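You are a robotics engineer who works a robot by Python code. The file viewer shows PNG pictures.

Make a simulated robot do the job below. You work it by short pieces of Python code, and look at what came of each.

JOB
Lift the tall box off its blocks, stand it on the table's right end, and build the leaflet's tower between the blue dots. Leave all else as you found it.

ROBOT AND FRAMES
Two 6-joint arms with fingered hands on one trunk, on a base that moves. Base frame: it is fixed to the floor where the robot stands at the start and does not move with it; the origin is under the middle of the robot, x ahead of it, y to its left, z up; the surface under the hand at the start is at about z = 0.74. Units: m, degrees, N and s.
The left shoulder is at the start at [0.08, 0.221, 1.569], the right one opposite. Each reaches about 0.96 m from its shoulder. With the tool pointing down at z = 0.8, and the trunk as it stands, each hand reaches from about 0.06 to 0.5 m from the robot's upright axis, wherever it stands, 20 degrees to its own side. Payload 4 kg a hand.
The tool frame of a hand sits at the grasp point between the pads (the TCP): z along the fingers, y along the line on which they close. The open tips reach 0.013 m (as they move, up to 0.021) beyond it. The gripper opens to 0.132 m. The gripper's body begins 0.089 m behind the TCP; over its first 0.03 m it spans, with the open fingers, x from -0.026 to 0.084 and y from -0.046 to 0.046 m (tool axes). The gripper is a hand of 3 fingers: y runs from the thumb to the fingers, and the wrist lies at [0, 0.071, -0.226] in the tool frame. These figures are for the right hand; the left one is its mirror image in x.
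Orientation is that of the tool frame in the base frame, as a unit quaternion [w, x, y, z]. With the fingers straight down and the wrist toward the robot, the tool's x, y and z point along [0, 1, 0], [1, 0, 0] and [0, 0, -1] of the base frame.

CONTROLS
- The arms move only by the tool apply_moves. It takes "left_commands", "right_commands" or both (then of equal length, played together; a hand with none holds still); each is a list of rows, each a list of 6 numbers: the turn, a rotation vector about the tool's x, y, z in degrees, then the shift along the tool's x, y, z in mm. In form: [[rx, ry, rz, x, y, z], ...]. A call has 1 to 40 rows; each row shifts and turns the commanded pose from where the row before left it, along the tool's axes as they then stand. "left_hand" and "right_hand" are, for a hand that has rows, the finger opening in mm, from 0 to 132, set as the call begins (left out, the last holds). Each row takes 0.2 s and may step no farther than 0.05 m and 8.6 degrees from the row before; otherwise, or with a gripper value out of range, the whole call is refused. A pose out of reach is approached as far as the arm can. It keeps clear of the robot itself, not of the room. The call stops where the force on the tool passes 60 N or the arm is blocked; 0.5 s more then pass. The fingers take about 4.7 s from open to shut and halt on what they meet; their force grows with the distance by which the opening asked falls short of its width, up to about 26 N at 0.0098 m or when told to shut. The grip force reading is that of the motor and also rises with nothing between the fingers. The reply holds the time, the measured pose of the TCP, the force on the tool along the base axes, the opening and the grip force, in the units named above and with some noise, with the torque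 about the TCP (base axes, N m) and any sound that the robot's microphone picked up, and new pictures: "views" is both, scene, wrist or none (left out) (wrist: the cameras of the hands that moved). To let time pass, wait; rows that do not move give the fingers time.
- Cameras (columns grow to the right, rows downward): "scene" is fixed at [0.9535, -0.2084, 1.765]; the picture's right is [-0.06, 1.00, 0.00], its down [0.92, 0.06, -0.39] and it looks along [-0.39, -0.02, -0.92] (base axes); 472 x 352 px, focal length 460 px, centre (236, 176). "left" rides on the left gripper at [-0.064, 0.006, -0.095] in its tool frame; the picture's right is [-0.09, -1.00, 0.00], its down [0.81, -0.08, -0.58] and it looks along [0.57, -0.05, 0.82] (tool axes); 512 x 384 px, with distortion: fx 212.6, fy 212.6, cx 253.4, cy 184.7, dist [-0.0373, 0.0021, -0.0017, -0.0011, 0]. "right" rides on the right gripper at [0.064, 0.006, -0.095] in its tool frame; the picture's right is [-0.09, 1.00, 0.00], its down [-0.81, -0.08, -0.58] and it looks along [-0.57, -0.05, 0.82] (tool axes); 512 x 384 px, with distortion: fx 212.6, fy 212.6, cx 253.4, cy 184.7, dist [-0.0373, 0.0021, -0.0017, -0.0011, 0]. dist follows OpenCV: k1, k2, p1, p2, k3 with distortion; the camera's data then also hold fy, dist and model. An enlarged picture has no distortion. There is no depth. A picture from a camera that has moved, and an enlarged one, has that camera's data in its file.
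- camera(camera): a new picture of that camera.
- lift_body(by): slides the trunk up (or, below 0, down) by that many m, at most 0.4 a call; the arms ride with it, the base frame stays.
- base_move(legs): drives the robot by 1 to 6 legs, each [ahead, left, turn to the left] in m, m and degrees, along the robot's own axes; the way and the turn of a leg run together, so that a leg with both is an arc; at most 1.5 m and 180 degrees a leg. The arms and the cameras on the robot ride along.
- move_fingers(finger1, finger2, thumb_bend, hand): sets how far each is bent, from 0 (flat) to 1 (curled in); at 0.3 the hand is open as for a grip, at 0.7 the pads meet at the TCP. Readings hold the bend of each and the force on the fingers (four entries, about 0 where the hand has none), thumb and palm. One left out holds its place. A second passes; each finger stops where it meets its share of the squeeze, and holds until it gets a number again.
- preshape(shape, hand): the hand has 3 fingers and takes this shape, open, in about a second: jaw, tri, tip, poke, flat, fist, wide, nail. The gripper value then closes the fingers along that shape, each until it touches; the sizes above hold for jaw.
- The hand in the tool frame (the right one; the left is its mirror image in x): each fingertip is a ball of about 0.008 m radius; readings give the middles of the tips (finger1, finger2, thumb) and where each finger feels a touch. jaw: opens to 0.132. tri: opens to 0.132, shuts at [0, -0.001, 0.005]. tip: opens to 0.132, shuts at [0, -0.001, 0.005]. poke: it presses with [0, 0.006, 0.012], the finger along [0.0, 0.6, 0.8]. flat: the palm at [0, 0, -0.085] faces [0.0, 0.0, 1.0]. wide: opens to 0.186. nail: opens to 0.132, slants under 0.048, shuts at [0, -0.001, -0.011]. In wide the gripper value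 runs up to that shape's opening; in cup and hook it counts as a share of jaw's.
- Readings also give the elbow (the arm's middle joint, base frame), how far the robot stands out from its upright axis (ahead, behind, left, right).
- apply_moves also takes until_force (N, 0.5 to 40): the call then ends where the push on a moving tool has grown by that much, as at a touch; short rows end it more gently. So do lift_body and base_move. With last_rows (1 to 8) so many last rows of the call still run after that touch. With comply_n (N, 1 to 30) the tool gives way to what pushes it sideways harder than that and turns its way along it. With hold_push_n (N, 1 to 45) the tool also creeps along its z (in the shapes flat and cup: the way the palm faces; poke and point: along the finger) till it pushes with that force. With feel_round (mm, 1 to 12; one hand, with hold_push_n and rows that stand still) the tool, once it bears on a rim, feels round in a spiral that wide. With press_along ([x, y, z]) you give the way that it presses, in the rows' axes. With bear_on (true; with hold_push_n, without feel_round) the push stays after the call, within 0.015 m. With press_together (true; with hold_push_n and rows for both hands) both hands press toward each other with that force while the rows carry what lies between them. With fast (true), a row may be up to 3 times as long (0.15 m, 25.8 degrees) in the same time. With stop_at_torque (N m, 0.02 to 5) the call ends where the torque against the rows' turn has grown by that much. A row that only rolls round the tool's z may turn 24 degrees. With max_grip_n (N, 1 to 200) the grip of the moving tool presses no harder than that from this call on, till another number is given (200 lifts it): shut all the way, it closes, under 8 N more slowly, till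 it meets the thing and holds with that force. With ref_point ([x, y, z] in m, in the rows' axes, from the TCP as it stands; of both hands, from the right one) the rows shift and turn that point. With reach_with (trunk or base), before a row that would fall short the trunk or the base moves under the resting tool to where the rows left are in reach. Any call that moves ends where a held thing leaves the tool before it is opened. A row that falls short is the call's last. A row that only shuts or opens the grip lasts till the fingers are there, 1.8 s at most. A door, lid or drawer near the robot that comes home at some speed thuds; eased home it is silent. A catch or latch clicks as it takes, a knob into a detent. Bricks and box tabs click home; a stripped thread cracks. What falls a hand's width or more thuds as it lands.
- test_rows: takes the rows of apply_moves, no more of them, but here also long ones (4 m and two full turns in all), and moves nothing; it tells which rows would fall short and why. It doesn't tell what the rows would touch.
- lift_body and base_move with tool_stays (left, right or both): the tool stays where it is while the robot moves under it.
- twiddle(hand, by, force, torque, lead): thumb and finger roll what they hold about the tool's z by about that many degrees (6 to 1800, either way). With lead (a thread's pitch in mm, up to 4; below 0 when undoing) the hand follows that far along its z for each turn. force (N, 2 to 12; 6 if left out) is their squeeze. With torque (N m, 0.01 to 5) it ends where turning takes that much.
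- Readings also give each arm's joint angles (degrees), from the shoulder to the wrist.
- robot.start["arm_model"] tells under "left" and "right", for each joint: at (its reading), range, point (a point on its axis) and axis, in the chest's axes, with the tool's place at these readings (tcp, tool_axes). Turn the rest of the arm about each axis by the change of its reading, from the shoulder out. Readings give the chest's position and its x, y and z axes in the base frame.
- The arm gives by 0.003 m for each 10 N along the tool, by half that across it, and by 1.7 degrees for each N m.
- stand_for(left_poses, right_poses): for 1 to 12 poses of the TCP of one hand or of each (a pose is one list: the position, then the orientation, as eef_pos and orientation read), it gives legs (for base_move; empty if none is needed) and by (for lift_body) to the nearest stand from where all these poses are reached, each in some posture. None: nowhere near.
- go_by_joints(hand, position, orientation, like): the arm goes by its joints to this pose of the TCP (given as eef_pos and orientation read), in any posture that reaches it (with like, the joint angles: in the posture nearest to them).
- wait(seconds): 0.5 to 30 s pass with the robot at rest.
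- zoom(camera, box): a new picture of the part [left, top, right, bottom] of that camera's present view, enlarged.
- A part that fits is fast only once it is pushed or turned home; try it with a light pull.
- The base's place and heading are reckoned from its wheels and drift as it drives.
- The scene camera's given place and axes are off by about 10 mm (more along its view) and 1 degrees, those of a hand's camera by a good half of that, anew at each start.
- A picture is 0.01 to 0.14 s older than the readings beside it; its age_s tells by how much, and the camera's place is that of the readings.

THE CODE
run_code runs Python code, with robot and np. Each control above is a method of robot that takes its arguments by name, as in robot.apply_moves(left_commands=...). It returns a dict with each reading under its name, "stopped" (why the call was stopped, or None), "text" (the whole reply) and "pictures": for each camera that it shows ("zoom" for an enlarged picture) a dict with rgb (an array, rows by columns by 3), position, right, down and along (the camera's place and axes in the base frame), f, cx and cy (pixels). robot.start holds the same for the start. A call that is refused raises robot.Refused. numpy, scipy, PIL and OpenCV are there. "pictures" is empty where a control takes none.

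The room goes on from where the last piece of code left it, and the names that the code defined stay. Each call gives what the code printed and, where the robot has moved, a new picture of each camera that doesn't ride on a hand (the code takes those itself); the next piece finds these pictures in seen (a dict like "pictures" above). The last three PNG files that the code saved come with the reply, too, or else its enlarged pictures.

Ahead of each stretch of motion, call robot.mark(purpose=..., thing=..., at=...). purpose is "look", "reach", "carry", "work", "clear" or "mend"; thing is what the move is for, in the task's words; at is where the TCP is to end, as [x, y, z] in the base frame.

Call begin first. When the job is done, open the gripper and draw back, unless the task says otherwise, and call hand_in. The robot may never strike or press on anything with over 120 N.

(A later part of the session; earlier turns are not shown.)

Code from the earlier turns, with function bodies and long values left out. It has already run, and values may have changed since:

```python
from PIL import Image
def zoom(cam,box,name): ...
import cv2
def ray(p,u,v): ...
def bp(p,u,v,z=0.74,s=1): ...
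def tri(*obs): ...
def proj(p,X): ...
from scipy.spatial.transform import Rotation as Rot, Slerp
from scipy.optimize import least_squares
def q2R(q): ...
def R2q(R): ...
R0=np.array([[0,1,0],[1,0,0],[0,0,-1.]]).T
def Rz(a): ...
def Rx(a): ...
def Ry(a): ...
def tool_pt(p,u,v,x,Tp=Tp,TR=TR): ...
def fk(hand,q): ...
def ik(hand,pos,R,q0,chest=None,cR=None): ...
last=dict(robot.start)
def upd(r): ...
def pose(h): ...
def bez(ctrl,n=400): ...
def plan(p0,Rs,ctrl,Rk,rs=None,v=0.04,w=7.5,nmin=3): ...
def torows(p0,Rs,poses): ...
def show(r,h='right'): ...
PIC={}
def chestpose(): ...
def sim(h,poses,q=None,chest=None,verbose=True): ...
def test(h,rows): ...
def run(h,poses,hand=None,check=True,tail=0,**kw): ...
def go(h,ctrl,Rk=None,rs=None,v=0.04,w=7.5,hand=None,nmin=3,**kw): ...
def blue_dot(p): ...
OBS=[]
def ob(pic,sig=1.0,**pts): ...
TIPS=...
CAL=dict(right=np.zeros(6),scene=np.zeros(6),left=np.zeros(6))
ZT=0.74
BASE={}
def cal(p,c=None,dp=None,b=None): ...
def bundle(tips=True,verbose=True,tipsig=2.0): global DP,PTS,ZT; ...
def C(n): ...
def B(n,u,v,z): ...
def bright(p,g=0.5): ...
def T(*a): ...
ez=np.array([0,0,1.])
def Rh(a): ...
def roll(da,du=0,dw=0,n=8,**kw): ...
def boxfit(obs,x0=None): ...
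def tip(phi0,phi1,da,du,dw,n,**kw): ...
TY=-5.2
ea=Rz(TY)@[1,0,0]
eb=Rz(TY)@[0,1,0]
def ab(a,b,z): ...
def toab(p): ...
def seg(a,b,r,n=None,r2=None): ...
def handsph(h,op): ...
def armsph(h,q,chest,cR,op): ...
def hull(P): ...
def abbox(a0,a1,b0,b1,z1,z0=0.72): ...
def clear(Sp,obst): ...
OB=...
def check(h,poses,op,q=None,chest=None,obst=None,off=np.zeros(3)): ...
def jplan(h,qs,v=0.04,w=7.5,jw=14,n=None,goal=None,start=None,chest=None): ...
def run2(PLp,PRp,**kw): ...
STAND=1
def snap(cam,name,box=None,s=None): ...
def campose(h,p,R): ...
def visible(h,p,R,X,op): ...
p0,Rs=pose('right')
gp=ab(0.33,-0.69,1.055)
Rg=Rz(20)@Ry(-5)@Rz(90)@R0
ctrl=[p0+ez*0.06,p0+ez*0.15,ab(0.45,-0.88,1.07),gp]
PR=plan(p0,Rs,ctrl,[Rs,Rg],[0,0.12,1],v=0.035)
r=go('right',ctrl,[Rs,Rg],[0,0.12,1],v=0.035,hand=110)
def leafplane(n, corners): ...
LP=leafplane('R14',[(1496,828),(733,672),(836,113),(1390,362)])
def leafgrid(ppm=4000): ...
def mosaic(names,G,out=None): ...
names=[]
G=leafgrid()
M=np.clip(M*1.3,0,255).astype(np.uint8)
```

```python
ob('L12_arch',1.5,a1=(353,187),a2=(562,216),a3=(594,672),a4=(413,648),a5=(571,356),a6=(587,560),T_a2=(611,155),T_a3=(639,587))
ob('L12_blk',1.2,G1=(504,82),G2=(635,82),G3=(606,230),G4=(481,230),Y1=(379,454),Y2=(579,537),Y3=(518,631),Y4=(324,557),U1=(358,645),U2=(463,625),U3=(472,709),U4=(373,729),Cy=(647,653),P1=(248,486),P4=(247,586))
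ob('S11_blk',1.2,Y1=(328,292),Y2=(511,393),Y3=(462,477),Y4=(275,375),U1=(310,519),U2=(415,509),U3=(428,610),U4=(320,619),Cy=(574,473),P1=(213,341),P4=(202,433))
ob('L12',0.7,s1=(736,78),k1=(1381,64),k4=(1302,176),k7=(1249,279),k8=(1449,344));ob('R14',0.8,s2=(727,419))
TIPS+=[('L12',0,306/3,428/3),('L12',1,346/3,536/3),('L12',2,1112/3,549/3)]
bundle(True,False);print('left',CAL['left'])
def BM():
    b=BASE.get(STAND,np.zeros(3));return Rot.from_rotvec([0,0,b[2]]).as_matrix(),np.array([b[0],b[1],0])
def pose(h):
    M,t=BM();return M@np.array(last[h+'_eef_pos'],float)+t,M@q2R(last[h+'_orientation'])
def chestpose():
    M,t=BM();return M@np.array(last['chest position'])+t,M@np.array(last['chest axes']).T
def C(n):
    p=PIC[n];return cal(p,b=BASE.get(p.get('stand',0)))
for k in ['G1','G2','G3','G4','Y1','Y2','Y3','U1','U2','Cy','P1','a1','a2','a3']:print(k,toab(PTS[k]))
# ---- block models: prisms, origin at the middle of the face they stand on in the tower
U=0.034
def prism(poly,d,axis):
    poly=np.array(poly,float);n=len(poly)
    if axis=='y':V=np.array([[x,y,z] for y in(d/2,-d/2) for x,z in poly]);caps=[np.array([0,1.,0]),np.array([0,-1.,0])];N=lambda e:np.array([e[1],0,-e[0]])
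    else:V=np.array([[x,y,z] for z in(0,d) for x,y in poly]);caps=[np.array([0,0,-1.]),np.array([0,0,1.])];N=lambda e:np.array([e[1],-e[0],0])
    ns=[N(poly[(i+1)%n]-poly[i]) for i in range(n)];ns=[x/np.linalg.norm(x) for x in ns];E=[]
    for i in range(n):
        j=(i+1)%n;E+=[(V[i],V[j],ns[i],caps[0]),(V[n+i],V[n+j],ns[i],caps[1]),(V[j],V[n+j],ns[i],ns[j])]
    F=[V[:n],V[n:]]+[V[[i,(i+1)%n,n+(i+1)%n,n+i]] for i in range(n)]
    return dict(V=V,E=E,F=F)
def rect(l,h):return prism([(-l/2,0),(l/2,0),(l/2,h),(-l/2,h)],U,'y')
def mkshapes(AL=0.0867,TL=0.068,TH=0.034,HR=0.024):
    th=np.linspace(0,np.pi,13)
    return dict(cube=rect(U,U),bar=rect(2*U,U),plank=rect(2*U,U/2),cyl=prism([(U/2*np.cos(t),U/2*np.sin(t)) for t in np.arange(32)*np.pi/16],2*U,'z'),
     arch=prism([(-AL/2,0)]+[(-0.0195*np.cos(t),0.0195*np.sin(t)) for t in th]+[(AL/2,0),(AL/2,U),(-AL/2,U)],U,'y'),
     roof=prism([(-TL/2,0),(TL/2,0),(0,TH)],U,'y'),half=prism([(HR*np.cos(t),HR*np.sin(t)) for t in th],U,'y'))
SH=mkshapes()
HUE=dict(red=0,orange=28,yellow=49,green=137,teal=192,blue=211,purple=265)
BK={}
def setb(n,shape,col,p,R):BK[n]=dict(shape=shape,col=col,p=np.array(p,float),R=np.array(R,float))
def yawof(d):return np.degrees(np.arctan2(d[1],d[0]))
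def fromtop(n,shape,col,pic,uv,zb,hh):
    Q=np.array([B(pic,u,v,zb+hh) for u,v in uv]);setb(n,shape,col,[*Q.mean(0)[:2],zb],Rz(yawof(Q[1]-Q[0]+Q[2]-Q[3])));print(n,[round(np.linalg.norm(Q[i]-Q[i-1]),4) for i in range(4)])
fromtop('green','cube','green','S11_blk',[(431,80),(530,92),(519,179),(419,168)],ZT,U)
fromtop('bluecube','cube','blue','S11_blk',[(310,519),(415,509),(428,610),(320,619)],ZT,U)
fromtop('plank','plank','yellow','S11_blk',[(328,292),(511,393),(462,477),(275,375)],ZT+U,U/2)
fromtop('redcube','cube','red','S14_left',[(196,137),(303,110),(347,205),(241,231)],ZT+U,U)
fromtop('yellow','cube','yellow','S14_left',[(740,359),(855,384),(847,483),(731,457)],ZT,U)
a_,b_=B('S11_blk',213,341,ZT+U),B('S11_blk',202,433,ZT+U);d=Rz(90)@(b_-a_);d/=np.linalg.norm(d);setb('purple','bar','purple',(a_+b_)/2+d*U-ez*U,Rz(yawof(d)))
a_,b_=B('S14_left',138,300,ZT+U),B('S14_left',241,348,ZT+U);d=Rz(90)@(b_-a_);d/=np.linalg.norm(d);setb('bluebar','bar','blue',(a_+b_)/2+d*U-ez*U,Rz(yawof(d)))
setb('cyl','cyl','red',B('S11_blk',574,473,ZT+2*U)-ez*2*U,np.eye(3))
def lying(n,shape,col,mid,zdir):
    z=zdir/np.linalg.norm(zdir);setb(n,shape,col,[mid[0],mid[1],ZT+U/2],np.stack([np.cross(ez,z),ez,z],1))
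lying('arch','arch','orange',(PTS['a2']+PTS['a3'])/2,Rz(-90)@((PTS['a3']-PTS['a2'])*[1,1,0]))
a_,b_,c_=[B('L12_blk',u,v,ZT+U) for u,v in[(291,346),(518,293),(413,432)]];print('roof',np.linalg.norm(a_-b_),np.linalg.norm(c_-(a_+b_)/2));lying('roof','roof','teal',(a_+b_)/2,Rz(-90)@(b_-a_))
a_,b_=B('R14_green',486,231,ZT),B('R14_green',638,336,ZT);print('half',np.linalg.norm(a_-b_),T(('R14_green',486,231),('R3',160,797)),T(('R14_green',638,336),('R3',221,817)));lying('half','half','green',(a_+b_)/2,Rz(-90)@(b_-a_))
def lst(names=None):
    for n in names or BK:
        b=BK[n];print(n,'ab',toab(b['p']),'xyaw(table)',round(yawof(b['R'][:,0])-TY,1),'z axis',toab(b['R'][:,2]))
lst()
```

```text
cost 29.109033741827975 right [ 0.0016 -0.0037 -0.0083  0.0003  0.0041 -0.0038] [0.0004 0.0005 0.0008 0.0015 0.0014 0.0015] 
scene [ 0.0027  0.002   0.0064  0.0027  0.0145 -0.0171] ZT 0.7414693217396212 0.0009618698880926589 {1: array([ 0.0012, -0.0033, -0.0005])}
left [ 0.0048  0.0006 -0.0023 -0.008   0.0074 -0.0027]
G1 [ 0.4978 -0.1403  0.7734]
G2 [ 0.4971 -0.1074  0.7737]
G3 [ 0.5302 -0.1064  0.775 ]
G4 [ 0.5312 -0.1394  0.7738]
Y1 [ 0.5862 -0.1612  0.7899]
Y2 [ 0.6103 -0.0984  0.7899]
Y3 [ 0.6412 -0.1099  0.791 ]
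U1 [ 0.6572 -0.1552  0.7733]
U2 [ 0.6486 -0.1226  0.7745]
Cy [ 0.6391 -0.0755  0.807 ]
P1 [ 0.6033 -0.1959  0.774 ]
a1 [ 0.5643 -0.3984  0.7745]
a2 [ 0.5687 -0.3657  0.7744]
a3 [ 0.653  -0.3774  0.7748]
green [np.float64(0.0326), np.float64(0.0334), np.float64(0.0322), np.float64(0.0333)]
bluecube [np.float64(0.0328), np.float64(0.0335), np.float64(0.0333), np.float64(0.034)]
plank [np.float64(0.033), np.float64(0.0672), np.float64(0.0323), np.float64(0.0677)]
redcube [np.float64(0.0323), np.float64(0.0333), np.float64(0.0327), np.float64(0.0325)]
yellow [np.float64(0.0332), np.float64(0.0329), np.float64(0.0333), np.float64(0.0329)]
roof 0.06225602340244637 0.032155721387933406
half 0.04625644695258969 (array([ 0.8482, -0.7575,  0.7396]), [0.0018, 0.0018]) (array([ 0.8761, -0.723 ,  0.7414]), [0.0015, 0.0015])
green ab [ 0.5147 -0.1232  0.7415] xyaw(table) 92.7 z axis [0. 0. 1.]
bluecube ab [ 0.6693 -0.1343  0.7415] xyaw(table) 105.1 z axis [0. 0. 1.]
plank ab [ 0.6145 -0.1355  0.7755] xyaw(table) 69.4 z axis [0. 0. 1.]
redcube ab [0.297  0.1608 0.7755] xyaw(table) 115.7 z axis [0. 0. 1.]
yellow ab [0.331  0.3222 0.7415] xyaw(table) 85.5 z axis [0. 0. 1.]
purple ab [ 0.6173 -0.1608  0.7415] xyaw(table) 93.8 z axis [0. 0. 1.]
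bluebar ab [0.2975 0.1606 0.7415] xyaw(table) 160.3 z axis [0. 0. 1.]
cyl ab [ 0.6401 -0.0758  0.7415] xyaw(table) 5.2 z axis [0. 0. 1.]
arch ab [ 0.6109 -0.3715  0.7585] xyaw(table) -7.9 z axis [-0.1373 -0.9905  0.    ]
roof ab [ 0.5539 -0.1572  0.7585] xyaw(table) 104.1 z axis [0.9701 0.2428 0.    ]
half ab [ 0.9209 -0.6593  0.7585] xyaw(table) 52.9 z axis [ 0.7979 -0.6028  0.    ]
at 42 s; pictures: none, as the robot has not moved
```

```python
from scipy.ndimage import map_coordinates
def cmask(p,col):
    key='m_'+col
    if key not in p:
        a=cv2.GaussianBlur(p['rgb'].astype(np.float32),(0,0),0.6)/255;hsv=cv2.cvtColor(a,cv2.COLOR_RGB2HSV)
        dh=np.abs((hsv[...,0]-HUE[col]+180)%360-180);tol=dict(orange=11,yellow=11,teal=11,blue=11,red=14,green=28,purple=25)[col]
        p[key]=((dh<tol)&(hsv[...,1]>dict(blue=0.45,teal=0.4).get(col,0.33))&(hsv[...,2]>0.05)).astype(np.float32)
    return p[key]
def truepose(s,h,stand):
    b=BASE.get(stand,np.zeros(3));M=Rot.from_rotvec([0,0,b[2]]).as_matrix();return M@np.array(s[h+'_eef_pos'])+[b[0],b[1],0],M@q2R(s[h+'_orientation'])
def hidden(o,X,name,pic):
    D=X-o;Ld=np.linalg.norm(D,axis=1);Dn=D/Ld[:,None];hid=np.zeros(len(X),bool);s=pic['state']
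    for h in('left','right'):
        p,R=truepose(s,h,pic.get('stand',0) if pic['cam']!='scene' else STAND);A=handsph(h,s[h+'_opening']);Q=A[:,:3]@R.T+p-o
        keep=A[:,2]>-0.097 if pic['cam']==h else np.ones(len(A),bool);Q=Q[keep];rr=A[keep,3]+0.001
        t=Dn@Q.T;hid|=((np.sqrt(np.maximum((Q**2).sum(1)[None]-t**2,0))<rr)&(t>0)&(t<Ld[:,None]+0.004)).any(1)
    for n,b in BK.items():
        if n==name or np.linalg.norm(b['p']-X.mean(0))>0.25:continue
        E=hull(SH[b['shape']]['V']@b['R'].T+b['p']);num=-(E[:,:3]@o+E[:,3]);den=Dn@E[:,:3].T
        with np.errstate(all='ignore'):t=num/den
        t0=np.where(den<0,t,-9).max(1);t1=np.where(den>0,t,9).min(1);hid|=(t0<t1)&(t0<Ld-0.004)&(t1>0)
    return hid
def edgepts(name,pn,p,R,rng):
    b=BK[name];c=C(pn);o=c['position'];ol=R.T@(o-p);P_=[];Tn=[];No=[]
    for a,e,n1,n2 in SH[b['shape']]['E']:
        v=ol-(a+e)/2;v/=np.linalg.norm(v)
        if (n1@v)*(n2@v)>=0:continue
        Ln=np.linalg.norm(e-a);t=(e-a)/Ln;out=np.cross(t,v);out/=np.linalg.norm(out);out*=np.sign(out@(n1+n2))
        inset=BEV*((n1+n2)@out/(1+n1@n2)-1);k=max(1,int(Ln/0.002))
        for s in (np.arange(k)+.5)/k:
            if k>6 and min(s,1-s)*Ln<0.003:continue
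            P_.append(a+(e-a)*s-out*inset);Tn.append(t);No.append(out)
    P_,Tn,No=map(np.array,(P_,Tn,No));X=P_@R.T+p;uv=proj(c,X);tt=proj(c,X+1e-4*Tn@R.T)-uv;nn=np.c_[-tt[:,1],tt[:,0]];nn/=np.linalg.norm(nn,axis=1)[:,None]
    g=((proj(c,X+1e-4*No@R.T)-uv)*nn).sum(1);nn*=np.sign(g)[:,None];ppm=np.abs(g)/1e-4
    m=cmask(PIC[pn],b['col']);H,W=m.shape;im=PIC[pn]['rgb'].astype(np.float32);ok=~hidden(o,X,name,PIC[pn])&(uv[:,0]>4)&(uv[:,0]<W-4)&(uv[:,1]>4)&(uv[:,1]<H-4);out=[]
    for i in np.where(ok)[0]:
        w=max(5,rng*ppm[i]);s=np.arange(-w-4,w+4,0.5);xy=uv[i]+s[:,None]*nn[i]-0.5
        pr=map_coordinates(m,[xy[:,1],xy[:,0]],order=1,mode='nearest');sc=np.convolve(pr,np.r_[-np.ones(7),0,np.ones(7)]/7,'same');sc[:8]=0;sc[-8:]=0
        j=np.argmax(sc-0.25*np.abs(s)/w)
        if sc[j]<0.6:continue
        col=np.stack([map_coordinates(im[...,k],[xy[j-6:j+7,1],xy[j-6:j+7,0]],order=1,mode='nearest') for k in range(3)],1);gr=(np.diff(col,axis=0)**2).sum(1)
        out.append(np.r_[P_[i],uv[i]+nn[i]*((s[j-6:j+6]+.25)@gr/gr.sum()),nn[i],ppm[i]])
    return np.array(out).reshape(-1,8)
BEV=0.001
def fit(name,pics,free='xyw',rngs=(0.006,0.003,0.0015,0.001),store=True,prior=None,draw=None,quiet=False):
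    b=BK[name];p0_,R0_=b['p'].copy(),b['R'].copy();cen=SH[b['shape']]['V'].mean(0);idx=['xyzuvws'.index(k) for k in free];x=np.zeros(7);cams={pn:C(pn) for pn in pics}
    def PR_(x):
        R=Rot.from_rotvec(x[3:6]).as_matrix()@R0_;return p0_+x[:3]+R0_@cen-R@cen,R
    pri=np.array(prior or [.02,.02,.02,.3,.3,.3,.1])
    for rng in rngs:
        Ed={pn:edgepts(name,pn,*PR_(x),rng) for pn in pics}
        def f(y):
            z=x.copy();z[idx]=y;p,R=PR_(z)
            return np.concatenate([((proj(cams[pn],(E[:,:3]*(1+z[6]))@R.T+p)-E[:,3:5])*E[:,5:7]).sum(1)/E[:,7]/0.0003 for pn,E in Ed.items() if len(E)]+[y/pri[idx]])
        s=least_squares(f,x[idx],loss='cauchy',f_scale=max(1,rng/0.0012),x_scale=0.001);x[idx]=s.x
    p,R=PR_(x)
    if not quiet:print(name,'ab',toab(p),'xyaw',round(yawof(R[:,0])-TY,1),'z',toab(R[:,2]).round(3),'moved mm',(toab(p-p0_)*1000).round(1),'n',[len(E) for E in Ed.values()],'res mm',round(np.median(np.abs(s.fun))*.3,2),*(['scale',round(1+x[6],4)] if 's' in free else []))
    if store:b['p'],b['R']=p,R
    return p,R
def overlay(pn,names,out=None,s=2):
    c=C(pn);im=cv2.resize(PIC[pn]['rgb'],None,fx=s,fy=s,interpolation=cv2.INTER_CUBIC)
    for n in names:
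        b=BK[n] if isinstance(n,str) else n;ol=b['R'].T@(c['position']-b['p'])
        for a,e,n1,n2 in SH[b['shape']]['E']:
            v=ol-(a+e)/2
            if max(n1@v,n2@v)<=0 or(n1@n2>0.9 and min(n1@v,n2@v)>0):continue
            X=np.linspace(a,e,4)@b['R'].T+b['p']
            if ((X-c['position'])@c['along']).min()<0.02:continue
            cv2.polylines(im,[((proj(c,X)*s-0.5)*16).astype(np.int32)],False,(255,0,255) if isinstance(n,str) else (0,255,255),1,cv2.LINE_AA,4)
    Image.fromarray(im).save((out or pn)+'.png');return im
U=0.0333;SH=mkshapes(AL=2.55*U,TL=2*U,TH=U,HR=0.705*U)
for n in('plank','redcube'):BK[n]['p'][2]=ZT+U
for n in('arch','roof','half'):BK[n]['p'][2]=ZT+U/2
for n in['green','bluecube','plank','purple','cyl','roof']:fit(n,['S11_blk','L12_blk','L11_blk'],'xyzws',store=False);fit(n,['S11_blk','L12_blk','L11_blk'])
fit('arch',['R0_arch','R2_arch','R4_arch','R11_arch','L12_arch','S2_arch'],'xyzws',store=False);fit('arch',['R0_arch','R2_arch','R4_arch','L12_arch','S2_arch'])
for n in['redcube','bluebar','yellow']:fit(n,['S14_left'])
fit('half',['R14_green','R3','R4'],'xyws',store=False);fit('half',['R14_green','R3','R4'])
overlay('L12_blk',list(BK));overlay('R4_arch',['arch'],s=1);
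```

```text
green ab [ 0.5142 -0.1235  0.7407] xyaw 92.3 z [0. 0. 1.] moved mm [-0.5 -0.2 -0.7] n [84, 65, 65] res mm 0.2 scale 1.0021
green ab [ 0.5143 -0.1233  0.7415] xyaw 92.0 z [0. 0. 1.] moved mm [-0.4 -0.1  0. ] n [84, 66, 66] res mm 0.28
bluecube ab [ 0.6691 -0.1342  0.7413] xyaw 105.6 z [0. 0. 1.] moved mm [-0.2  0.1 -0.2] n [59, 67, 0] res mm 0.21 scale 0.9939
bluecube ab [ 0.669  -0.1342  0.7415] xyaw 105.6 z [0. 0. 1.] moved mm [-0.2  0.   0. ] n [59, 67, 0] res mm 0.27
plank ab [ 0.6137 -0.136   0.7747] xyaw 69.6 z [0. 0. 1.] moved mm [-0.8 -0.5 -0. ] n [102, 102, 39] res mm 0.1 scale 1.0092
plank ab [ 0.6136 -0.1362  0.7748] xyaw 69.6 z [0. 0. 1.] moved mm [-0.9 -0.7  0. ] n [102, 102, 39] res mm 0.2
purple ab [ 0.6173 -0.1614  0.7412] xyaw 94.4 z [0. 0. 1.] moved mm [-0.  -0.6 -0.2] n [32, 51, 22] res mm 0.14 scale 1.0037
purple ab [ 0.6173 -0.1614  0.7415] xyaw 94.2 z [0. 0. 1.] moved mm [ 0.  -0.7  0. ] n [32, 52, 22] res mm 0.16
cyl ab [ 0.6396 -0.0757  0.7403] xyaw -39.2 z [0. 0. 1.] moved mm [-0.5  0.1 -1.2] n [94, 83, 0] res mm 0.23 scale 1.0222
cyl ab [ 0.6398 -0.0757  0.7415] xyaw -0.1 z [0. 0. 1.] moved mm [-0.3  0.2  0. ] n [94, 84, 0] res mm 0.26
roof ab [ 0.5543 -0.1567  0.7581] xyaw 103.9 z [0.971 0.24  0.   ] moved mm [ 0.4  0.4 -0.1] n [49, 58, 76] res mm 0.19 scale 0.9765
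roof ab [ 0.5537 -0.157   0.7581] xyaw 104.2 z [0.969 0.245 0.   ] moved mm [-0.3  0.2  0. ] n [50, 55, 72] res mm 0.35
arch ab [ 0.611  -0.3712  0.7585] xyaw -7.9 z [-0.137 -0.991  0.   ] moved mm [0.1 0.3 0.3] n [151, 133, 141, 148, 143, 146] res mm 0.25 scale 1.0093
arch ab [ 0.6112 -0.3716  0.7581] xyaw -7.9 z [-0.138 -0.99   0.   ] moved mm [ 0.3 -0.1  0. ] n [150, 133, 138, 141, 146] res mm 0.32
redcube ab [0.2959 0.1611 0.7748] xyaw 115.0 z [0. 0. 1.] moved mm [-1.1  0.3  0. ] n [84] res mm 0.07
bluebar ab [0.2988 0.1607 0.7415] xyaw 159.9 z [0. 0. 1.] moved mm [ 1.2  0.1 -0. ] n [66] res mm 0.09
yellow ab [0.3304 0.3224 0.7415] xyaw 84.8 z [0. 0. 1.] moved mm [-0.6  0.2  0. ] n [84] res mm 0.08
half ab [ 0.9244 -0.6588  0.7581] xyaw 53.6 z [ 0.805 -0.593  0.   ] moved mm [3.5 0.5 0. ] n [85, 81, 79] res mm 0.55 scale 1.0039
half ab [ 0.9244 -0.6589  0.7581] xyaw 54.1 z [ 0.81  -0.586  0.   ] moved mm [3.5 0.4 0. ] n [85, 81, 79] res mm 0.56
at 42 s; pictures: L12_blk.png, R4_arch.png
```

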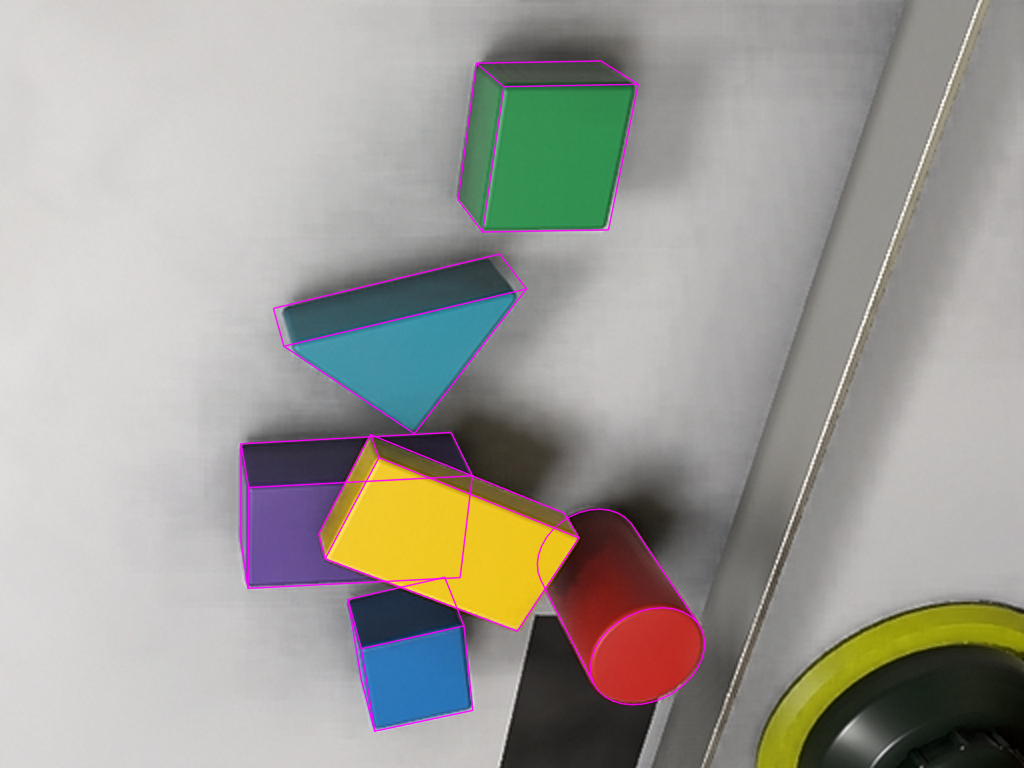

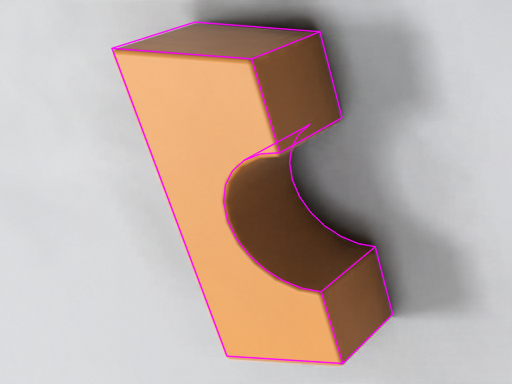

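```python
U=0.0335;ZT=0.741;SH=mkshapes(AL=2.555*U,TL=0.065,TH=0.0325,HR=0.0236)
for n,b in BK.items():b['p'][2]=ZT+(U if n in('plank','redcube') else U/2 if n in('arch','roof','half') else 0)
OB['table']=abbox(0.226,0.99,-1.10,0.41,ZT,0.69)
OB['stand']=hull([ab(a,b,z) for b in(-0.24,-0.668) for a,z in((0.255,0.73),(0.255,0.76),(0.413,1.008),(0.428,1.008),(0.466,0.745),(0.466,0.73))])
OB['smallbox']=abbox(0.28,0.468,-0.146,-0.03,0.815)
KZ={}
for h in('left','right'):
    p_,R_,pts=fk(h,np.zeros(7));ax=[]
    for i in range(7):
        q=np.zeros(7);q[i]=1;ax.append(np.degrees(Rot.from_matrix(fk(h,q)[1]@R_.T).as_rotvec()))
    KZ[h]=dict(R=R_,pts=pts,ax=np.array(ax),w=R_.T@(pts[5]-p_));print(h,pts[[1,3,4,5]].round(3).tolist(),np.round(ax,2).tolist())
def aik(h,pos,R,chest,cR):
    K=KZ[h];Rl=cR.T@R;W=cR.T@(pos+R@K['w']-chest)-K['pts'][1];ax=K['ax'];up=ax[0]*np.sign(ax[0][2]);fw=np.cross(up,ax[1]);lf=np.cross(up,fw)
    q1=np.degrees(np.arctan2(W@lf,W@fw))*np.sign(ax[0][2]);r=np.hypot(W@lf,W@fw);z=W@up
    A=K['pts'][3]-K['pts'][1];Bv=K['pts'][5]-K['pts'][3];l1,l2=np.linalg.norm(A),np.linalg.norm(Bv);a1,a2=np.arctan2(A@up,A@fw),np.arctan2(Bv@up,Bv@fw)
    D=np.hypot(r,z);cs=(D*D-l1*l1-l2*l2)/(2*l1*l2)
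    if abs(cs)>1:return None,D
    e=np.arccos(cs);t1=np.arctan2(z,r)-np.arctan2(l2*np.sin(e),l1+l2*np.cos(e));q2=t1-a1;q4=e-(a2-a1)
    R3=Rot.from_rotvec(ax[0]*np.radians(q1)).as_matrix()@Rot.from_rotvec(ax[1]*(q2+q4)).as_matrix()
    F=np.stack([ax[4],ax[5],np.cross(ax[4],ax[5])],1);e3=Rot.from_matrix(F.T@R3.T@Rl@K['R'].T@F).as_euler('XYX',degrees=True)
    wr=lambda a:(a+180)%360-180
    return np.array([q1,np.degrees(q2),0,np.degrees(q4),wr(e3[0]+180),-e3[1],wr(e3[2]+180)*np.sign(ax[4]@ax[6])]),D
c,cR=chestpose()
for h in('left','right'):print(aik(h,*pose(h),c,cR),last[h+'_joint angles'])
def okq(q,D):return q is not None and D<0.712 and -113<q[5]<-12 and abs(q[6])<168 and abs(q[4])<160 and q[3]<145 and abs(q[0])<104
TA,TB=0.645,-0.595
RT=np.stack([-eb,ea,ez],1)
def tw(x,y,z):return ab(TA,TB,ZT)+RT@[x,y,z]
def Rhand(yaw,tilt=0,rollx=0):  # yaw of the tool's y in the table frame; tilt about the closing line; roll about tool x
    return Rz(yaw+TY)@R0@Ry(tilt)@Rx(rollx)
def evalpose(h,p,R,chest,op=0.055,cRm=np.eye(3),obst=None):
    q,D=aik(h,p,R,chest,cRm)
    if not okq(q,D):return None
    cl=clear(armsph(h,q,chest,cRm,op),obst or {k:v for k,v in OB.items() if k in('stand','tallbox','bigbox','wall','rolls','disp')});k=min(cl,key=cl.get);return q,cl[k],k
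def cen(n):return BK[n]['p']+ez*0.019
JOBS=dict(red=(cen('redcube'),[25,115,205,295]),bar=(cen('bluebar'),[70,250]),yel=(cen('yellow'),[-5,85,175,265]),plank=(cen('plank')-ez*.006,[-20,160]),purple=(cen('purple'),[4,184,94,274]),green=(cen('green'),[92,272]),cyl=(cen('cyl')+ez*0.03,[0,180,135,225]),blue=(cen('bluecube'),[15,105,195,285]),
 T0L=(tw(-.034,0,.02),[0,180]),T0R=(tw(.034,0,.02),[0,180]),T1R=(tw(.031,0,.053),[0,180]),T2R=(tw(.031,0,.087),[0,180]),T4=(tw(0,0,.147),[0,180]),T5=(tw(0,0,.167),[0,180]))
for bx,by in[(0,-0.48),(0.12,-0.48),(0.2,-0.48),(0.2,-0.55)]:
  for dz in(0.0,0.06,0.12,0.18):
    ch=np.array([bx+.004,by-.003,1.569-dz]);s=''
    for n,(p,yaws) in JOBS.items():
        o=[(y,evalpose('left',p,Rhand(y),ch)) for y in yaws];s+=' '+n+':'+','.join(f'{y}({e[1]*100:.0f})' for y,e in o if e)
    print(bx,by,dz,s)
```

```text
left [[0.075, 0.222, 0.0], [0.114, 0.222, -0.375], [0.076, 0.222, -0.484], [0.077, 0.222, -0.717]] [[-0.0, 0.0, 1.0], [-0.0, -1.0, 0.0], [-0.0, 0.0, -0.0], [-0.0, -1.0, 0.0], [-0.0, 0.0, 1.0], [-0.0, -1.0, 0.0], [-0.0, 0.0, 1.0]]
right [[0.075, -0.22, 0.001], [0.114, -0.22, -0.374], [0.076, -0.22, -0.484], [0.077, -0.22, -0.716]] [[0.0, -0.0, -1.0], [-0.0, -1.0, 0.0], [0.0, 0.0, 0.0], [-0.0, -1.0, 0.0], [0.0, -0.0, -1.0], [0.0, -1.0, 0.0], [0.0, -0.0, -1.0]]
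(array([ -13.3142,    2.8738,    0.    ,  108.6207,  -42.3137, -104.6551,
        -98.5742]), np.float64(0.4806897864199408)) [-13.6, 2.2, 0.0, 109.4, -42.4, -104.7, -98.2]
(array([-17.0211, -35.5914,   0.    , 138.4579, -39.979 , -94.4516,
       -97.0022]), np.float64(0.3266939736010462)) [-17.6, -36.5, 0.0, 139.0, -40.1, -94.4, -96.2]
0 -0.48 0.0  red:205(18),295(15) bar:250(17) yel: plank: purple: green: cyl: blue: T0L: T0R: T1R: T2R: T4: T5:
0 -0.48 0.06  red:25(16),115(12),205(18),295(14) bar: yel: plank:160(3) purple:184(-0) green:92(5),272(-2) cyl:180(4),225(3) blue: T0L: T0R: T1R: T2R: T4:180(7) T5:180(8)
0 -0.48 0.12  red:25(14),115(12),205(16),295(13) bar:70(12) yel: plank:160(2) purple:94(2),274(-1) green:92(4),272(-3) cyl:180(2),135(5),225(-0) blue: T0L: T0R: T1R: T2R: T4:180(5) T5:180(5)
0 -0.48 0.18  red:205(14),295(11) bar: yel:265(3) plank:160(0) purple:94(1),274(-5) green:92(2),272(-3) cyl:180(2),135(3),225(-1) blue:105(2) T0L:180(-3) T0R: T1R:180(-0) T2R:180(0) T4:180(0) T5:180(1)
0.12 -0.48 0.0  red:205(15),295(12) bar:250(13) yel: plank:160(3) purple:184(-0),274(4) green:92(5),272(-3) cyl:180(5),135(6),225(3) blue: T0L: T0R: T1R: T2R: T4:180(7) T5:180(8)
0.12 -0.48 0.06  red:25(11),115(12),205(13),295(10) bar:70(12),250(11) yel: plank:-20(2),160(1) purple:4(3),184(-1),94(1),274(-0) green:92(4),272(-3) cyl:180(1),135(4),225(0) blue:105(3),285(2) T0L:180(1) T0R: T1R: T2R:180(4) T4:180(5) T5:180(6)
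0.12 -0.48 0.12  red:25(10),205(10),295(8) bar:250(9) yel: plank:160(1) purple:184(-1),94(0),274(-4) green:92(2),272(-3) cyl:180(-0),135(2),225(-2) blue:15(4),105(0),285(-3) T0L:180(-3) T0R:180(-1) T1R:180(-1) T2R:180(0) T4:180(1) T5:180(2)
0.12 -0.48 0.18  red:205(8),295(5) bar:250(7) yel:-5(3),175(1) plank:160(-1) purple:94(-1),274(-6) green:92(-0),272(-3) cyl:180(-0),135(0),225(-2) blue:105(0),285(-5) T0L:180(-6) T0R:180(-6) T1R:180(-5) T2R:0(5),180(-4) T4:180(-3) T5:180(-2)
0.2 -0.48 0.0  red:25(13),205(11),295(8) bar:250(9) yel: plank:-20(5),160(2) purple:4(5),184(-0),94(3),274(3) green:92(3),272(-3) cyl:0(7),180(4),135(4),225(2) blue:105(4),285(5) T0L: T0R: T1R: T2R:180(6) T4:180(6) T5:0(13),180(7)
0.2 -0.48 0.06  red:25(9),115(12),205(9),295(6) bar:70(12),250(6) yel: plank:-20(0),160(0) purple:4(-0),184(-1),94(-1),274(-1) green:92(2),272(-3) cyl:0(2),180(0),135(2),225(-0) blue:15(5),105(1),285(-1) T0L:180(0) T0R:180(3) T1R:180(3) T2R:180(3) T4:0(7),180(4) T5:180(4)
0.2 -0.48 0.12  red:25(6),205(7),295(4) bar:250(4) yel: plank:160(-0) purple:184(-1),94(-1),274(-4) green:92(1),272(-3) cyl:180(-2),135(0),225(-2) blue:105(-1),285(-3) T0L:0(3),180(-5) T0R:180(-3) T1R:180(-2) T2R:0(6),180(-2) T4:180(-0) T5:180(1)
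0.2 -0.48 0.18  red:205(4),295(2) bar:250(2) yel:-5(3),175(1) plank:160(-1) purple:184(-2),94(-2),274(-6) green:272(-3) cyl:180(-2),135(-2),225(-3) blue:105(-2),285(-5) T0L:180(-7) T0R:0(3),180(-6) T1R:0(2),180(-5) T2R:180(-5) T4:180(-4) T5:180(-4)
0.2 -0.55 0.0  red:205(13),295(8) bar:250(10) yel: plank:-20(5),160(2) purple:184(0),94(4),274(3) green:92(3),272(-3) cyl:180(3),135(5),225(2) blue:195(2),285(5) T0L:180(2) T0R: T1R:180(3) T2R:180(5) T4:0(10),180(6) T5:0(10),180(7)
0.2 -0.55 0.06  red:25(11),205(10),295(5) bar:250(7) yel: plank:-20(0),160(-1) purple:4(0),184(-2),94(-1),274(-1) green:92(-0),272(-4) cyl:0(4),180(-0),135(0),225(-0) blue:15(6),105(0),195(-1),285(-0) T0L:0(7),180(-1) T0R:180(0) T1R:180(1) T2R:0(6),180(2) T4:180(3) T5:180(4)
0.2 -0.55 0.12  red:25(6),205(8),295(4) bar:70(10),250(4) yel: plank:160(-3) purple:184(-5),94(-5),274(-5) green:92(-2),272(-5) cyl:180(-4),135(-2),225(-4) blue:105(-2),195(-5),285(-3) T0L:0(0),180(-5) T0R:0(3),180(-5) T1R:0(2),180(-4) T2R:180(-3) T4:180(-1) T5:180(-0)
0.2 -0.55 0.18  red:25(3),205(5),295(2) bar:250(3) yel: plank:160(-4) purple:184(-5),94(-5),274(-7) green:272(-5) cyl:180(-5),135(-4),225(-6) blue:105(-6),195(-7),285(-7) T0L:180(-8) T0R:180(-7) T1R:180(-7) T2R:180(-6) T4:180(-5) T5:180(-4)
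at 42 s; pictures: none, as the robot has not moved
```

```python
def gl(n,u,v,shift=np.zeros(3)):
    o,d=ray(C(n),u/3,v/3);return (o-shift)[:2],d[:2]/np.linalg.norm(d[:2])
def isect(l1,l2):
    t=np.linalg.solve(np.c_[l1[1],-l2[1]],l2[0]-l1[0]);return l1[0]+t[0]*l1[1]
sh=np.array([0,-0.4827,0])
print('dark face edge',isect(gl('S0',905,20),gl('S12',433,20,sh)),isect(gl('S0',882,150),gl('S12',455,150,sh)))
print('flank edge',isect(gl('S0',842,20),gl('S12',378,20,sh)),isect(gl('S0',826,140),gl('S12',407,140,sh)))
for n,u,v in[('S0',1022,20),('S0',1096,20)]:
    o,d=gl(n,u,v);print([ (o+d*(x-o[0])/d[0]).round(3) for x in(-0.05,-0.1,-0.15)])
def handsph(h,op):
    t=op/2+0.008;pip=np.interp(op,[0,0.03,0.07,0.132],[0.036,0.046,0.056,0.056]);dip=np.interp(op,[0,0.07,0.132],[0.023,0.053,0.065]);S_=[]
    for x,sg in((0.012,1),(-0.012,1),(0,-1)):
        S_+=[seg((x,sg*t,0.005),(x,sg*dip,-0.018),0.008,4,0.010),seg((x,sg*dip,-0.018),(x,sg*pip,-0.045),0.011,3,0.012),seg((x,sg*pip,-0.045),(x,sg*0.033,-0.095),0.013,5)]
    S_+=[np.array([[0,-0.018,-0.115,0.03],[0,0.018,-0.115,0.03],[0,0.005,-0.145,0.042],[0.071,0.006,-0.103,0.019],[0.05,0.006,-0.125,0.012]]),seg((0,0.025,-0.172),(0,0.071,-0.226),0.042,3,0.045)]
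    A=np.vstack(S_)
    if h=='left':A[:,0]*=-1
    return A
def armsph(h,q,chest,cR,op):
    p,R,pts=fk(h,q);p=cR@p+chest;R=cR@R;pts=pts@cR.T+chest
    A=handsph(h,op);A[:,:3]=A[:,:3]@R.T+p
    d=pts[4]-pts[5];d/=np.linalg.norm(d)
    return np.vstack([A,[[*pts[5],0.063]],seg(pts[5],pts[5]+d*0.08,0.05),seg(pts[5]+d*0.1,pts[4],0.042),seg(pts[4],pts[3],0.058),seg(pts[3],pts[1],0.06)])
ims=[]
for n in('S0','S2'):
    s_=PIC[n]['state'];im=cv2.resize(PIC[n]['rgb'],None,fx=2,fy=2,interpolation=cv2.INTER_CUBIC);c_=C(n)
    A=armsph('right',s_['right_joint angles'],np.array(s_['chest position']),np.array(s_['chest axes']).T,s_['right_opening'])
    for (u,v),a_ in zip(proj(c_,A[:,:3])*2,A):cv2.circle(im,(int(u),int(v)),int(2*460*a_[3]/((a_[:3]-c_['position'])@c_['along'])),(255,0,255),1)
    ims.append(im[:400,120:420] if n=='S0' else im[:400,310:610])
Image.fromarray(np.hstack(ims)).save('armchk.png')
```

```text
dark face edge [-0.0665 -0.0625] [-0.0394 -0.0619]
flank edge [-0.0751 -0.1243] [-0.06   -0.1232]
[array([-0.05 ,  0.048]), array([-0.1  ,  0.061]), array([-0.15 ,  0.073])]
[array([-0.05 ,  0.118]), array([-0.1  ,  0.134]), array([-0.15,  0.15])]
at 42 s; pictures: armchk.png
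```

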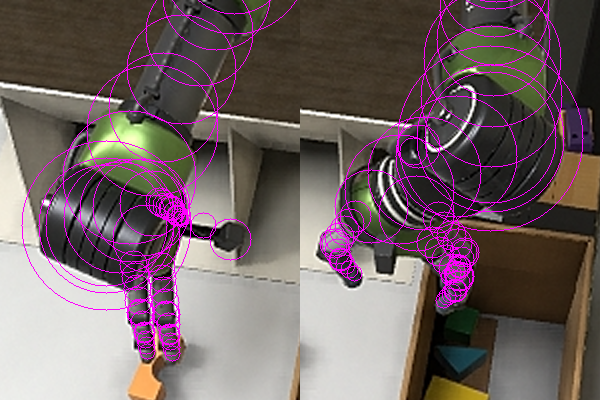

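```python
TA,TB=0.63,-0.545
def jobs():
    J=dict(red=(cen('redcube'),[25,115,205,295]),bar=(cen('bluebar'),[70,250]),yel=(cen('yellow'),[-5,85,175,265]),plank=(cen('plank')-ez*.006,[-20,160]),purple=(cen('purple'),[4,184]),green=(cen('green'),[92,272]),cyl=(cen('cyl')+ez*0.03,[0,180,135]),blue=(cen('bluecube'),[105,285]),
     T0L=(tw(-.034,0,.02),[0,180]),T0R=(tw(.034,0,.02),[0,180]),T1R=(tw(.031,0,.053),[0,180]),T2R=(tw(.031,0,.087),[0,180]),T5=(tw(0,0,.167),[0,180]),pair=(tw(0,-.036,.018),[90,270]))
    return J
cRm=Rz(TY)
for bb_ in(-0.44,-0.50,-0.56):
  for dz in(0.0,0.05,0.10,0.15):
    ch=ab(0.234,bb_,1.569-dz);s=''
    for n,(p,yaws) in jobs().items():
        s+=' '+n+':'
        for y in yaws:
            o=[(t,evalpose('left',p,Rhand(y,t),ch,cRm=cRm)) for t in(-30,-15,0,15,30)];k=''.join('x' if e and e[1]>0.018 else '.' for t,e in o)
            if 'x' in k:s+=f'{y}[{k}]'
    print(bb_,dz,s)
```

```text
-0.44 0.0  red:25[..xxx]115[.xx..]205[xxx..]295[xxxx.] bar:250[xxx..] yel: plank:-20[.xxxx]160[..xxx] purple:4[.xxx.]184[...xx] green:92[xxxxx]272[x....] cyl:0[..xxx]180[.xxxx]135[xxxx.] blue:105[xxx..]285[..xx.] T0L:180[..x..] T0R:180[...x.] T1R:180[..xx.] T2R:180[..xxx] T5:0[xxxx.]180[xxxxx] pair:90[..x..]
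-0.44 0.05  red:25[.xxxx]115[.xxx.]205[xxx..]295[xxxx.] bar:70[..xxx]250[xxx..] yel:-5[....x] plank:-20[x....]160[..x.x] purple:4[xx..x] green:92[xxx.x] cyl:0[.xxxx]180[...xx]135[.xxxx] blue:105[..xx.]285[.x...] T0L:0[xx...] T0R: T1R:0[xx...]180[.xx..] T2R:0[xxx..]180[.xxx.] T5:0[x....]180[xxxxx] pair:90[...x.]
-0.44 0.1  red:25[xxxxx]205[xxx..]295[xxxx.] bar:70[xxxxx]250[.xx..] yel:-5[...xx]175[xx...]265[xx.xx] plank: purple: green:92[xxx..] cyl:180[...xx]135[..xxx] blue:105[...xx] T0L:0[.xx..] T0R:0[xx...] T1R:0[xxx..] T2R:0[xxxx.]180[x....] T5:180[xxx..] pair:90[....x]
-0.44 0.15  red:25[..xxx]205[xxx..]295[xxxx.] bar:250[.xx..] yel:-5[..xxx]175[xx...]265[x..xx] plank: purple: green:92[xx...] cyl:180[....x]135[....x] blue:105[....x] T0L: T0R:0[..x..] T1R:0[...x.] T2R: T5: pair:
-0.5 0.0  red:25[...xx]205[xxx..]295[.xxx.] bar:250[xxx..] yel: plank:-20[.xxxx]160[..xxx] purple:4[..xx.]184[....x] green:92[xxxx.]272[x....] cyl:0[...x.]180[..xx.]135[.xxx.] blue:105[xxx..]285[..xx.] T0L:180[.x...] T0R:180[..x..] T1R:180[.xxx.] T2R:0[xx...]180[.xxxx] T5:0[xx...]180[xxxxx] pair:90[..x..]
-0.5 0.05  red:25[..xxx]115[.xx..]205[xxxx.]295[xxxx.] bar:250[xxxx.] yel: plank:-20[xx...]160[....x] purple:4[.x...] green:92[x....] cyl:0[.xxxx]180[....x]135[...x.] blue:105[...x.]285[.x...] T0L:0[xxx..] T0R:0[xx...] T1R:0[xxx..]180[.x...] T2R:0[xxxx.]180[xxxx.] T5:180[xxxxx] pair:270[..x..]
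-0.5 0.1  red:25[.xxxx]115[.x.x.]205[xxxx.]295[xxxx.] bar:70[..xxx]250[.xxx.] yel:-5[....x] plank: purple: green:92[x....] cyl:135[....x] blue:105[...x.] T0L:0[..xx.] T0R:0[.xx..] T1R:0[.xxx.] T2R:0[.x...] T5:180[....x] pair:270[.x...]
-0.5 0.15  red:25[.xxx.]205[xxxxx]295[xxxx.] bar:250[.xxx.] yel:-5[...xx]175[xx...]265[x..x.] plank: purple: green: cyl: blue:105[....x] T0L: T0R:0[...x.] T1R: T2R: T5: pair:
-0.56 0.0  red:205[xx...]295[..xxx] bar: yel: plank:-20[..xxx]160[..xx.] purple: green:92[xxxx.]272[x....] cyl:180[..xx.]135[.xx..] blue:105[.x...]285[..xx.] T0L: T0R:180[.x...] T1R:0[xx...]180[.xxx.] T2R:0[xxx..]180[xxxx.] T5:180[xxxxx] pair:90[..xx.]270[..x..]
-0.56 0.05  red:25[...xx]205[xxx..]295[.xxx.] bar:250[xxxx.] yel: plank:-20[.xx..]160[....x] purple:4[.xx.x] green:92[x...x] cyl:0[..xxx]180[...xx]135[..xx.] blue:105[..x..]285[.x...] T0L:0[xxxx.] T0R:0[xxx..] T1R:0[xxxx.] T2R:0[xxxx.]180[xxx..] T5:180[xxxxx] pair:90[....x]270[.x...]
-0.56 0.1  red:25[..xxx]205[xxxx.]295[xxxx.] bar:250[.xxx.] yel: plank:-20[xx...] purple:4[x....] green: cyl:0[.xx..]180[....x]135[...x.] blue:105[...x.]285[.x...] T0L:0[....x] T0R:0[..xx.] T1R: T2R: T5:180[...xx] pair:270[x....]
-0.56 0.15  red:25[.xxx.]205[xxxx.]295[xxxxx] bar:70[...xx]250[.xxx.] yel: plank: purple: green: cyl:135[....x] blue: T0L: T0R: T1R: T2R: T5: pair:
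at 42 s; pictures: none, as the robot has not moved
```

```python
import time
BIG={k:OB[k] for k in('stand','tallbox','bigbox','wall','rolls','disp','smallbox')}
HS={h:handsph(h,0.05)[[0,6,9,24,30,33]+list(range(36,44))] for h in('left','right')}
def margin(h,p,R,ch,cRm=Rz(TY),full=False):
    q,D=aik(h,p,R,ch,cRm)
    if q is None:return (-1,None,0) if full else -1
    m=min((0.7205-D)/0.012,(115+q[5])/6,(-8-q[5])/10,(172-abs(q[6]))/8,(164-abs(q[4]))/8,(107-abs(q[0]))/5)
    if m<0 and not full:return m
    K=KZ[h];S_=cRm@K['pts'][1]+ch;W=p+R@K['w'];r=(W-S_)*[1,1,0];r/=np.linalg.norm(r);t=np.radians(q[1]+q[3]);d=-r*np.sin(t)+ez*np.cos(t)
    A=HS[h].copy();A[:,:3]=A[:,:3]@R.T+p
    A=np.vstack([A,np.c_[W+np.outer([0,.04,.08,.11,.14,.17,.2,.24,.29,.34],d),[.063,.05,.05,.042,.042,.042,.042,.058,.058,.058]]])
    cl=min(clear(A,BIG).values());m=min(m,cl/0.03)
    return (m,q,cl) if full else m
def G(yaw,tilt,off=(0,0,0),roll_=0):   # grip in the block's frame: the middle between the tips at off
    R=Rz(yaw)@R0@Ry(tilt)@Rx(roll_);return np.array(off)-R@[0,0,0.0045],R
TG=dict(bluebar=(-U-.0005,0,0),purple=(U+.0005,0,0),green=(.0308,0,U),cyl=(-.0308,0,U),yellow=(.0308,0,2*U),arch=(0,0,3*U),plank=(0,0,4*U),roof=(0,0,4.5*U),pair=(0,-U-.0025,0),half=(0,-U-.0025,U))
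def options(n):
    O=[];b=BK.get(n)
    if n in('bluebar','purple','plank'):
        for t in (range(-30,31,10) if n!='plank' else (-10,0,10)):
            O.append((t,[(b['p'],b['R']@Rz(k)) for k in(0,180)],[RT@Rz(k) for k in(0,180)],G(90,t,(0,0,.018))))
    if n in('green','yellow'):
        for t in range(-30,31,10):O.append((t,[(b['p'],b['R']@Rz(k)) for k in(0,90,180,270)],[RT@Rz(k) for k in((0,180) if n=='yellow' else (0,90,180,270))],G(90,t,(0,0,.018))))
    if n=='cyl':
        for t in(-5,0,5):O.append((t,[(b['p'],Rz(k)) for k in range(0,360,30)],[RT@Rz(k) for k in range(0,360,30)],G(90,t,(0,0,.05))))
    if n=='arch':
        for t in(35,45,55):
            for y,sg in((0,1),(180,-1)):
                g_=G(y,-t*sg,(0,0,.017));assert g_[1][1,2]<0;O.append(((y,t),[(b['p'],b['R'])],[RT@Rz(k) for k in(0,180)],g_))
    if n=='pair':
        bb_=BK['bluecube'];Rb_=bb_['R']@Rz(90)
        for y,sg in((0,1),(180,-1)):O.append((y,[(bb_['p']-Rb_[:,0]*U/2,Rb_)],[RT],G(y,16*sg,(0,-.002,.022))))
    if n=='pairfree':
        for y,sg in((0,1),(180,-1)):O.append((y,[(ab(.68,-.29,ZT),Rz(k)) for k in range(0,360,30)],[RT],G(y,16*sg,(0,-.002,.022))))
    if n=='half':
        Rb_=Rz(yawof(b['R'][:,0]))
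        for y,sg in((0,1),(180,-1)):O.append((y,[(b['p']*[1,1,0]+ez*ZT-b['R'][:,2]*U/2,Rb_@Rz(k)) for k in(0,180)],[RT],G(y,15*sg,(0,-.002,.013))))
    return O
DZ=(0,0.025,0.05,0.075,0.1,0.13,0.16)
def best(n,h,ba,bb_):
    out=[]
    for dz in DZ:
        ch=ab(ba,bb_,1.569-dz);out.append([(max(margin(h,p+R@g_[0],R@g_[1],ch) for p,R in picks),max(margin(h,tw(*TG[n.replace('free','')])+R@g_[0],R@g_[1],ch) for R in places)) for t,picks,places,g_ in options(n)])
    A=np.array(out);same=A.min(2);i,j=np.unravel_index(same.argmax(),same.shape);return f'{n}{h[0]} {same[i,j]:.1f}@{DZ[i]}/{A.max(0).min(1).max():.1f}'
t0=time.time()
for TA,TB in((0.63,-0.54),(0.66,-0.54),(0.66,-0.58)):
    for bb_ in(-0.42,-0.47,-0.52):
        print(TA,TB,bb_,' | '.join(best(n,h,0.24,bb_) for n,h in[('bluebar','left'),('purple','left'),('green','left'),('cyl','left'),('yellow','left'),('arch','left'),('arch','right'),('plank','left'),('pair','left'),('pairfree','left'),('half','right')]))
print(time.time()-t0)
```

```text
0.63 -0.54 -0.42 bluebarl 1.3@0.075/1.3 | purplel 0.9@0/1.3 | greenl 1.2@0/1.3 | cyll 2.4@0/2.4 | yellowl 1.3@0.05/1.6 | archl -0.7@0.05/-0.2 | archr 0.4@0.025/0.6 | plankl 2.0@0/2.0 | pairl 0.3@0.05/0.3 | pairfreel 0.3@0.05/0.3 | halfr -0.7@0.1/-0.4
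0.63 -0.54 -0.47 bluebarl 1.4@0.05/1.4 | purplel 1.0@0/1.4 | greenl 1.2@0/1.3 | cyll 2.3@0/2.3 | yellowl 0.8@0.075/1.8 | archl -0.7@0.025/-0.1 | archr 0.1@0.05/0.9 | plankl 2.1@0/2.1 | pairl 0.3@0.025/0.3 | pairfreel 0.3@0.025/0.3 | halfr -0.7@0.1/-0.3
0.63 -0.54 -0.52 bluebarl 1.4@0.025/1.6 | purplel 0.9@0.05/1.4 | greenl 1.2@0/1.3 | cyll 2.4@0/2.4 | yellowl -0.1@0.13/1.9 | archl -0.5@0.05/-0.1 | archr 0.6@0.05/0.6 | plankl 2.3@0/2.3 | pairl 0.4@0/0.4 | pairfreel 0.4@0/0.4 | halfr -0.8@0.1/-0.1
0.66 -0.54 -0.42 bluebarl 1.2@0.1/1.3 | purplel 1.1@0.025/1.2 | greenl 1.3@0/1.3 | cyll 2.4@0/2.4 | yellowl 1.6@0.075/1.8 | archl -0.3@0.05/-0.1 | archr 0.3@0.05/0.4 | plankl 2.0@0/2.0 | pairl 0.4@0.075/0.6 | pairfreel 0.6@0/0.6 | halfr -0.6@0.1/0.2
0.66 -0.54 -0.47 bluebarl 1.4@0.075/1.4 | purplel 1.2@0/1.2 | greenl 1.2@0/1.3 | cyll 2.3@0/2.3 | yellowl 0.8@0.075/1.8 | archl -0.2@0.025/-0.1 | archr 0.1@0.05/0.8 | plankl 2.1@0/2.1 | pairl 0.8@0.025/0.8 | pairfreel 0.8@0.025/0.8 | halfr -0.6@0.1/0.2
0.66 -0.54 -0.52 bluebarl 1.9@0.05/1.9 | purplel 1.2@0/1.4 | greenl 1.2@0/1.3 | cyll 2.4@0/2.4 | yellowl -0.2@0.13/1.9 | archl -0.3@0.05/-0.1 | archr 0.3@0.075/0.6 | plankl 2.3@0/2.3 | pairl 0.9@0/0.9 | pairfreel 1.0@0/1.0 | halfr -0.7@0.1/0.2
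0.66 -0.58 -0.42 bluebarl 1.0@0.025/1.3 | purplel 0.8@0.05/1.0 | greenl 1.1@0.05/1.2 | cyll 2.4@0/2.4 | yellowl 1.6@0.075/2.1 | archl -0.3@0.05/-0.1 | archr 0.3@0.05/0.4 | plankl 2.0@0/2.0 | pairl 0.3@0.1/0.9 | pairfreel 0.9@0/0.9 | halfr -0.6@0.1/0.2
0.66 -0.58 -0.47 bluebarl 1.4@0.1/1.4 | purplel 1.1@0.025/1.2 | greenl 1.3@0/1.3 | cyll 2.3@0/2.3 | yellowl 1.1@0.1/1.8 | archl -0.1@0.025/-0.1 | archr 0.1@0.05/0.2 | plankl 2.1@0/2.1 | pairl 0.2@0.05/0.6 | pairfreel 0.6@0.05/0.6 | halfr -0.6@0.1/0.2
0.66 -0.58 -0.52 bluebarl 1.6@0.075/1.6 | purplel 1.2@0/1.2 | greenl 1.2@0/1.3 | cyll 2.4@0/2.4 | yellowl -0.2@0.16/1.9 | archl -0.6@0.025/-0.0 | archr 0.3@0.075/0.6 | plankl 2.3@0/2.3 | pairl 0.7@0.025/0.9 | pairfreel 1.0@0.025/1.0 | halfr -0.4@0.16/0.2
3.9859936237335205
at 42 s; pictures: none, as the robot has not moved
```

```python
TA,TB=0.655,-0.555
Gd=leafgrid(4000);title=Gd[60,430:1060:60];steps=Gd[290,450:1200:70]
p0,Rs=pose('right');bc=BM()[0]@np.r_[last['robot x, y, heading'][:2],0]+BM()[1];print(toab(bc))
for f_ in(0.4,0.5,0.6,0.7,0.8,0.9,1.0):
  for turn in(0,1):
    M_=Rz(-5.2*f_*turn);p=bc+ea*0.19*f_+M_@(p0-bc)
    print(f_,turn,''.join('x' if v else '.' for v in visible('right',p,M_@Rs,title,0.11)[0]),''.join('x' if v else '.' for v in visible('right',p,M_@Rs,steps,0.11)[0]))
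```

```text
[ 0.0436 -0.4807  0.    ]
0.4 0 xxxxxxxxx.. xxxxxxxxxxx
0.4 1 .xxxxxxxxx. xxxxxxxxxxx
0.5 0 ..xxxxxxxxx xxxxxxxxxxx
0.5 1 ....xxxxxxx .xxxxxxxxxx
0.6 0 ....xxxxxxx ..xxxxxxxxx
0.6 1 ......xxxxx ...xxxxxxxx
0.7 0 .......xxxx ....xxxxxxx
0.7 1 ........xxx .....xxxxxx
0.8 0 .........xx ......xxxxx
0.8 1 ..........x .......xxxx
0.9 0 ........... .......xxxx
0.9 1 ........... ........xxx
1.0 0 ........... .........xx
1.0 1 ........... ..........x
at 42 s; pictures: none, as the robot has not moved
```

```python
robot.mark(purpose='reach',thing='blocks',at=[float(v) for v in pose('left')[0]+ea*0.19])
d=ea*0.08+eb*0.004
r=upd(robot.base_move(legs=[[float(d[0]),float(d[1]),0]]));print(r['t'],r['stopped'],r['robot x, y, heading'],r['stands out'])
STAND=2;BASE[2]=BASE[1].copy()
Gd=leafgrid(2600)[:420,130:900];names=[]
uv=proj(campose('right',*pose('right')),Gd.reshape(-1,3));print(uv.min(0),uv.max(0))
for i,x0 in enumerate((300,390)):
    for j,y0 in enumerate((20,85,140)):
        n=f'R15_{i}{j}';snap('right',n,[x0,y0,x0+122,y0+91]);names.append(n)
Image.fromarray(np.clip(mosaic(names,Gd)*1.3,0,255).astype(np.uint8)).save('leaf2.png')
import os
for n in names:os.remove(n+'.png')
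```

```text
43.8 None [0.0811, -0.4845, 0.1] [0.51, 0.29, 0.307, 0.344]
[348.5769  63.4569] [535.644  242.6837]
at 44 s; pictures: scene, leaf2.png
```

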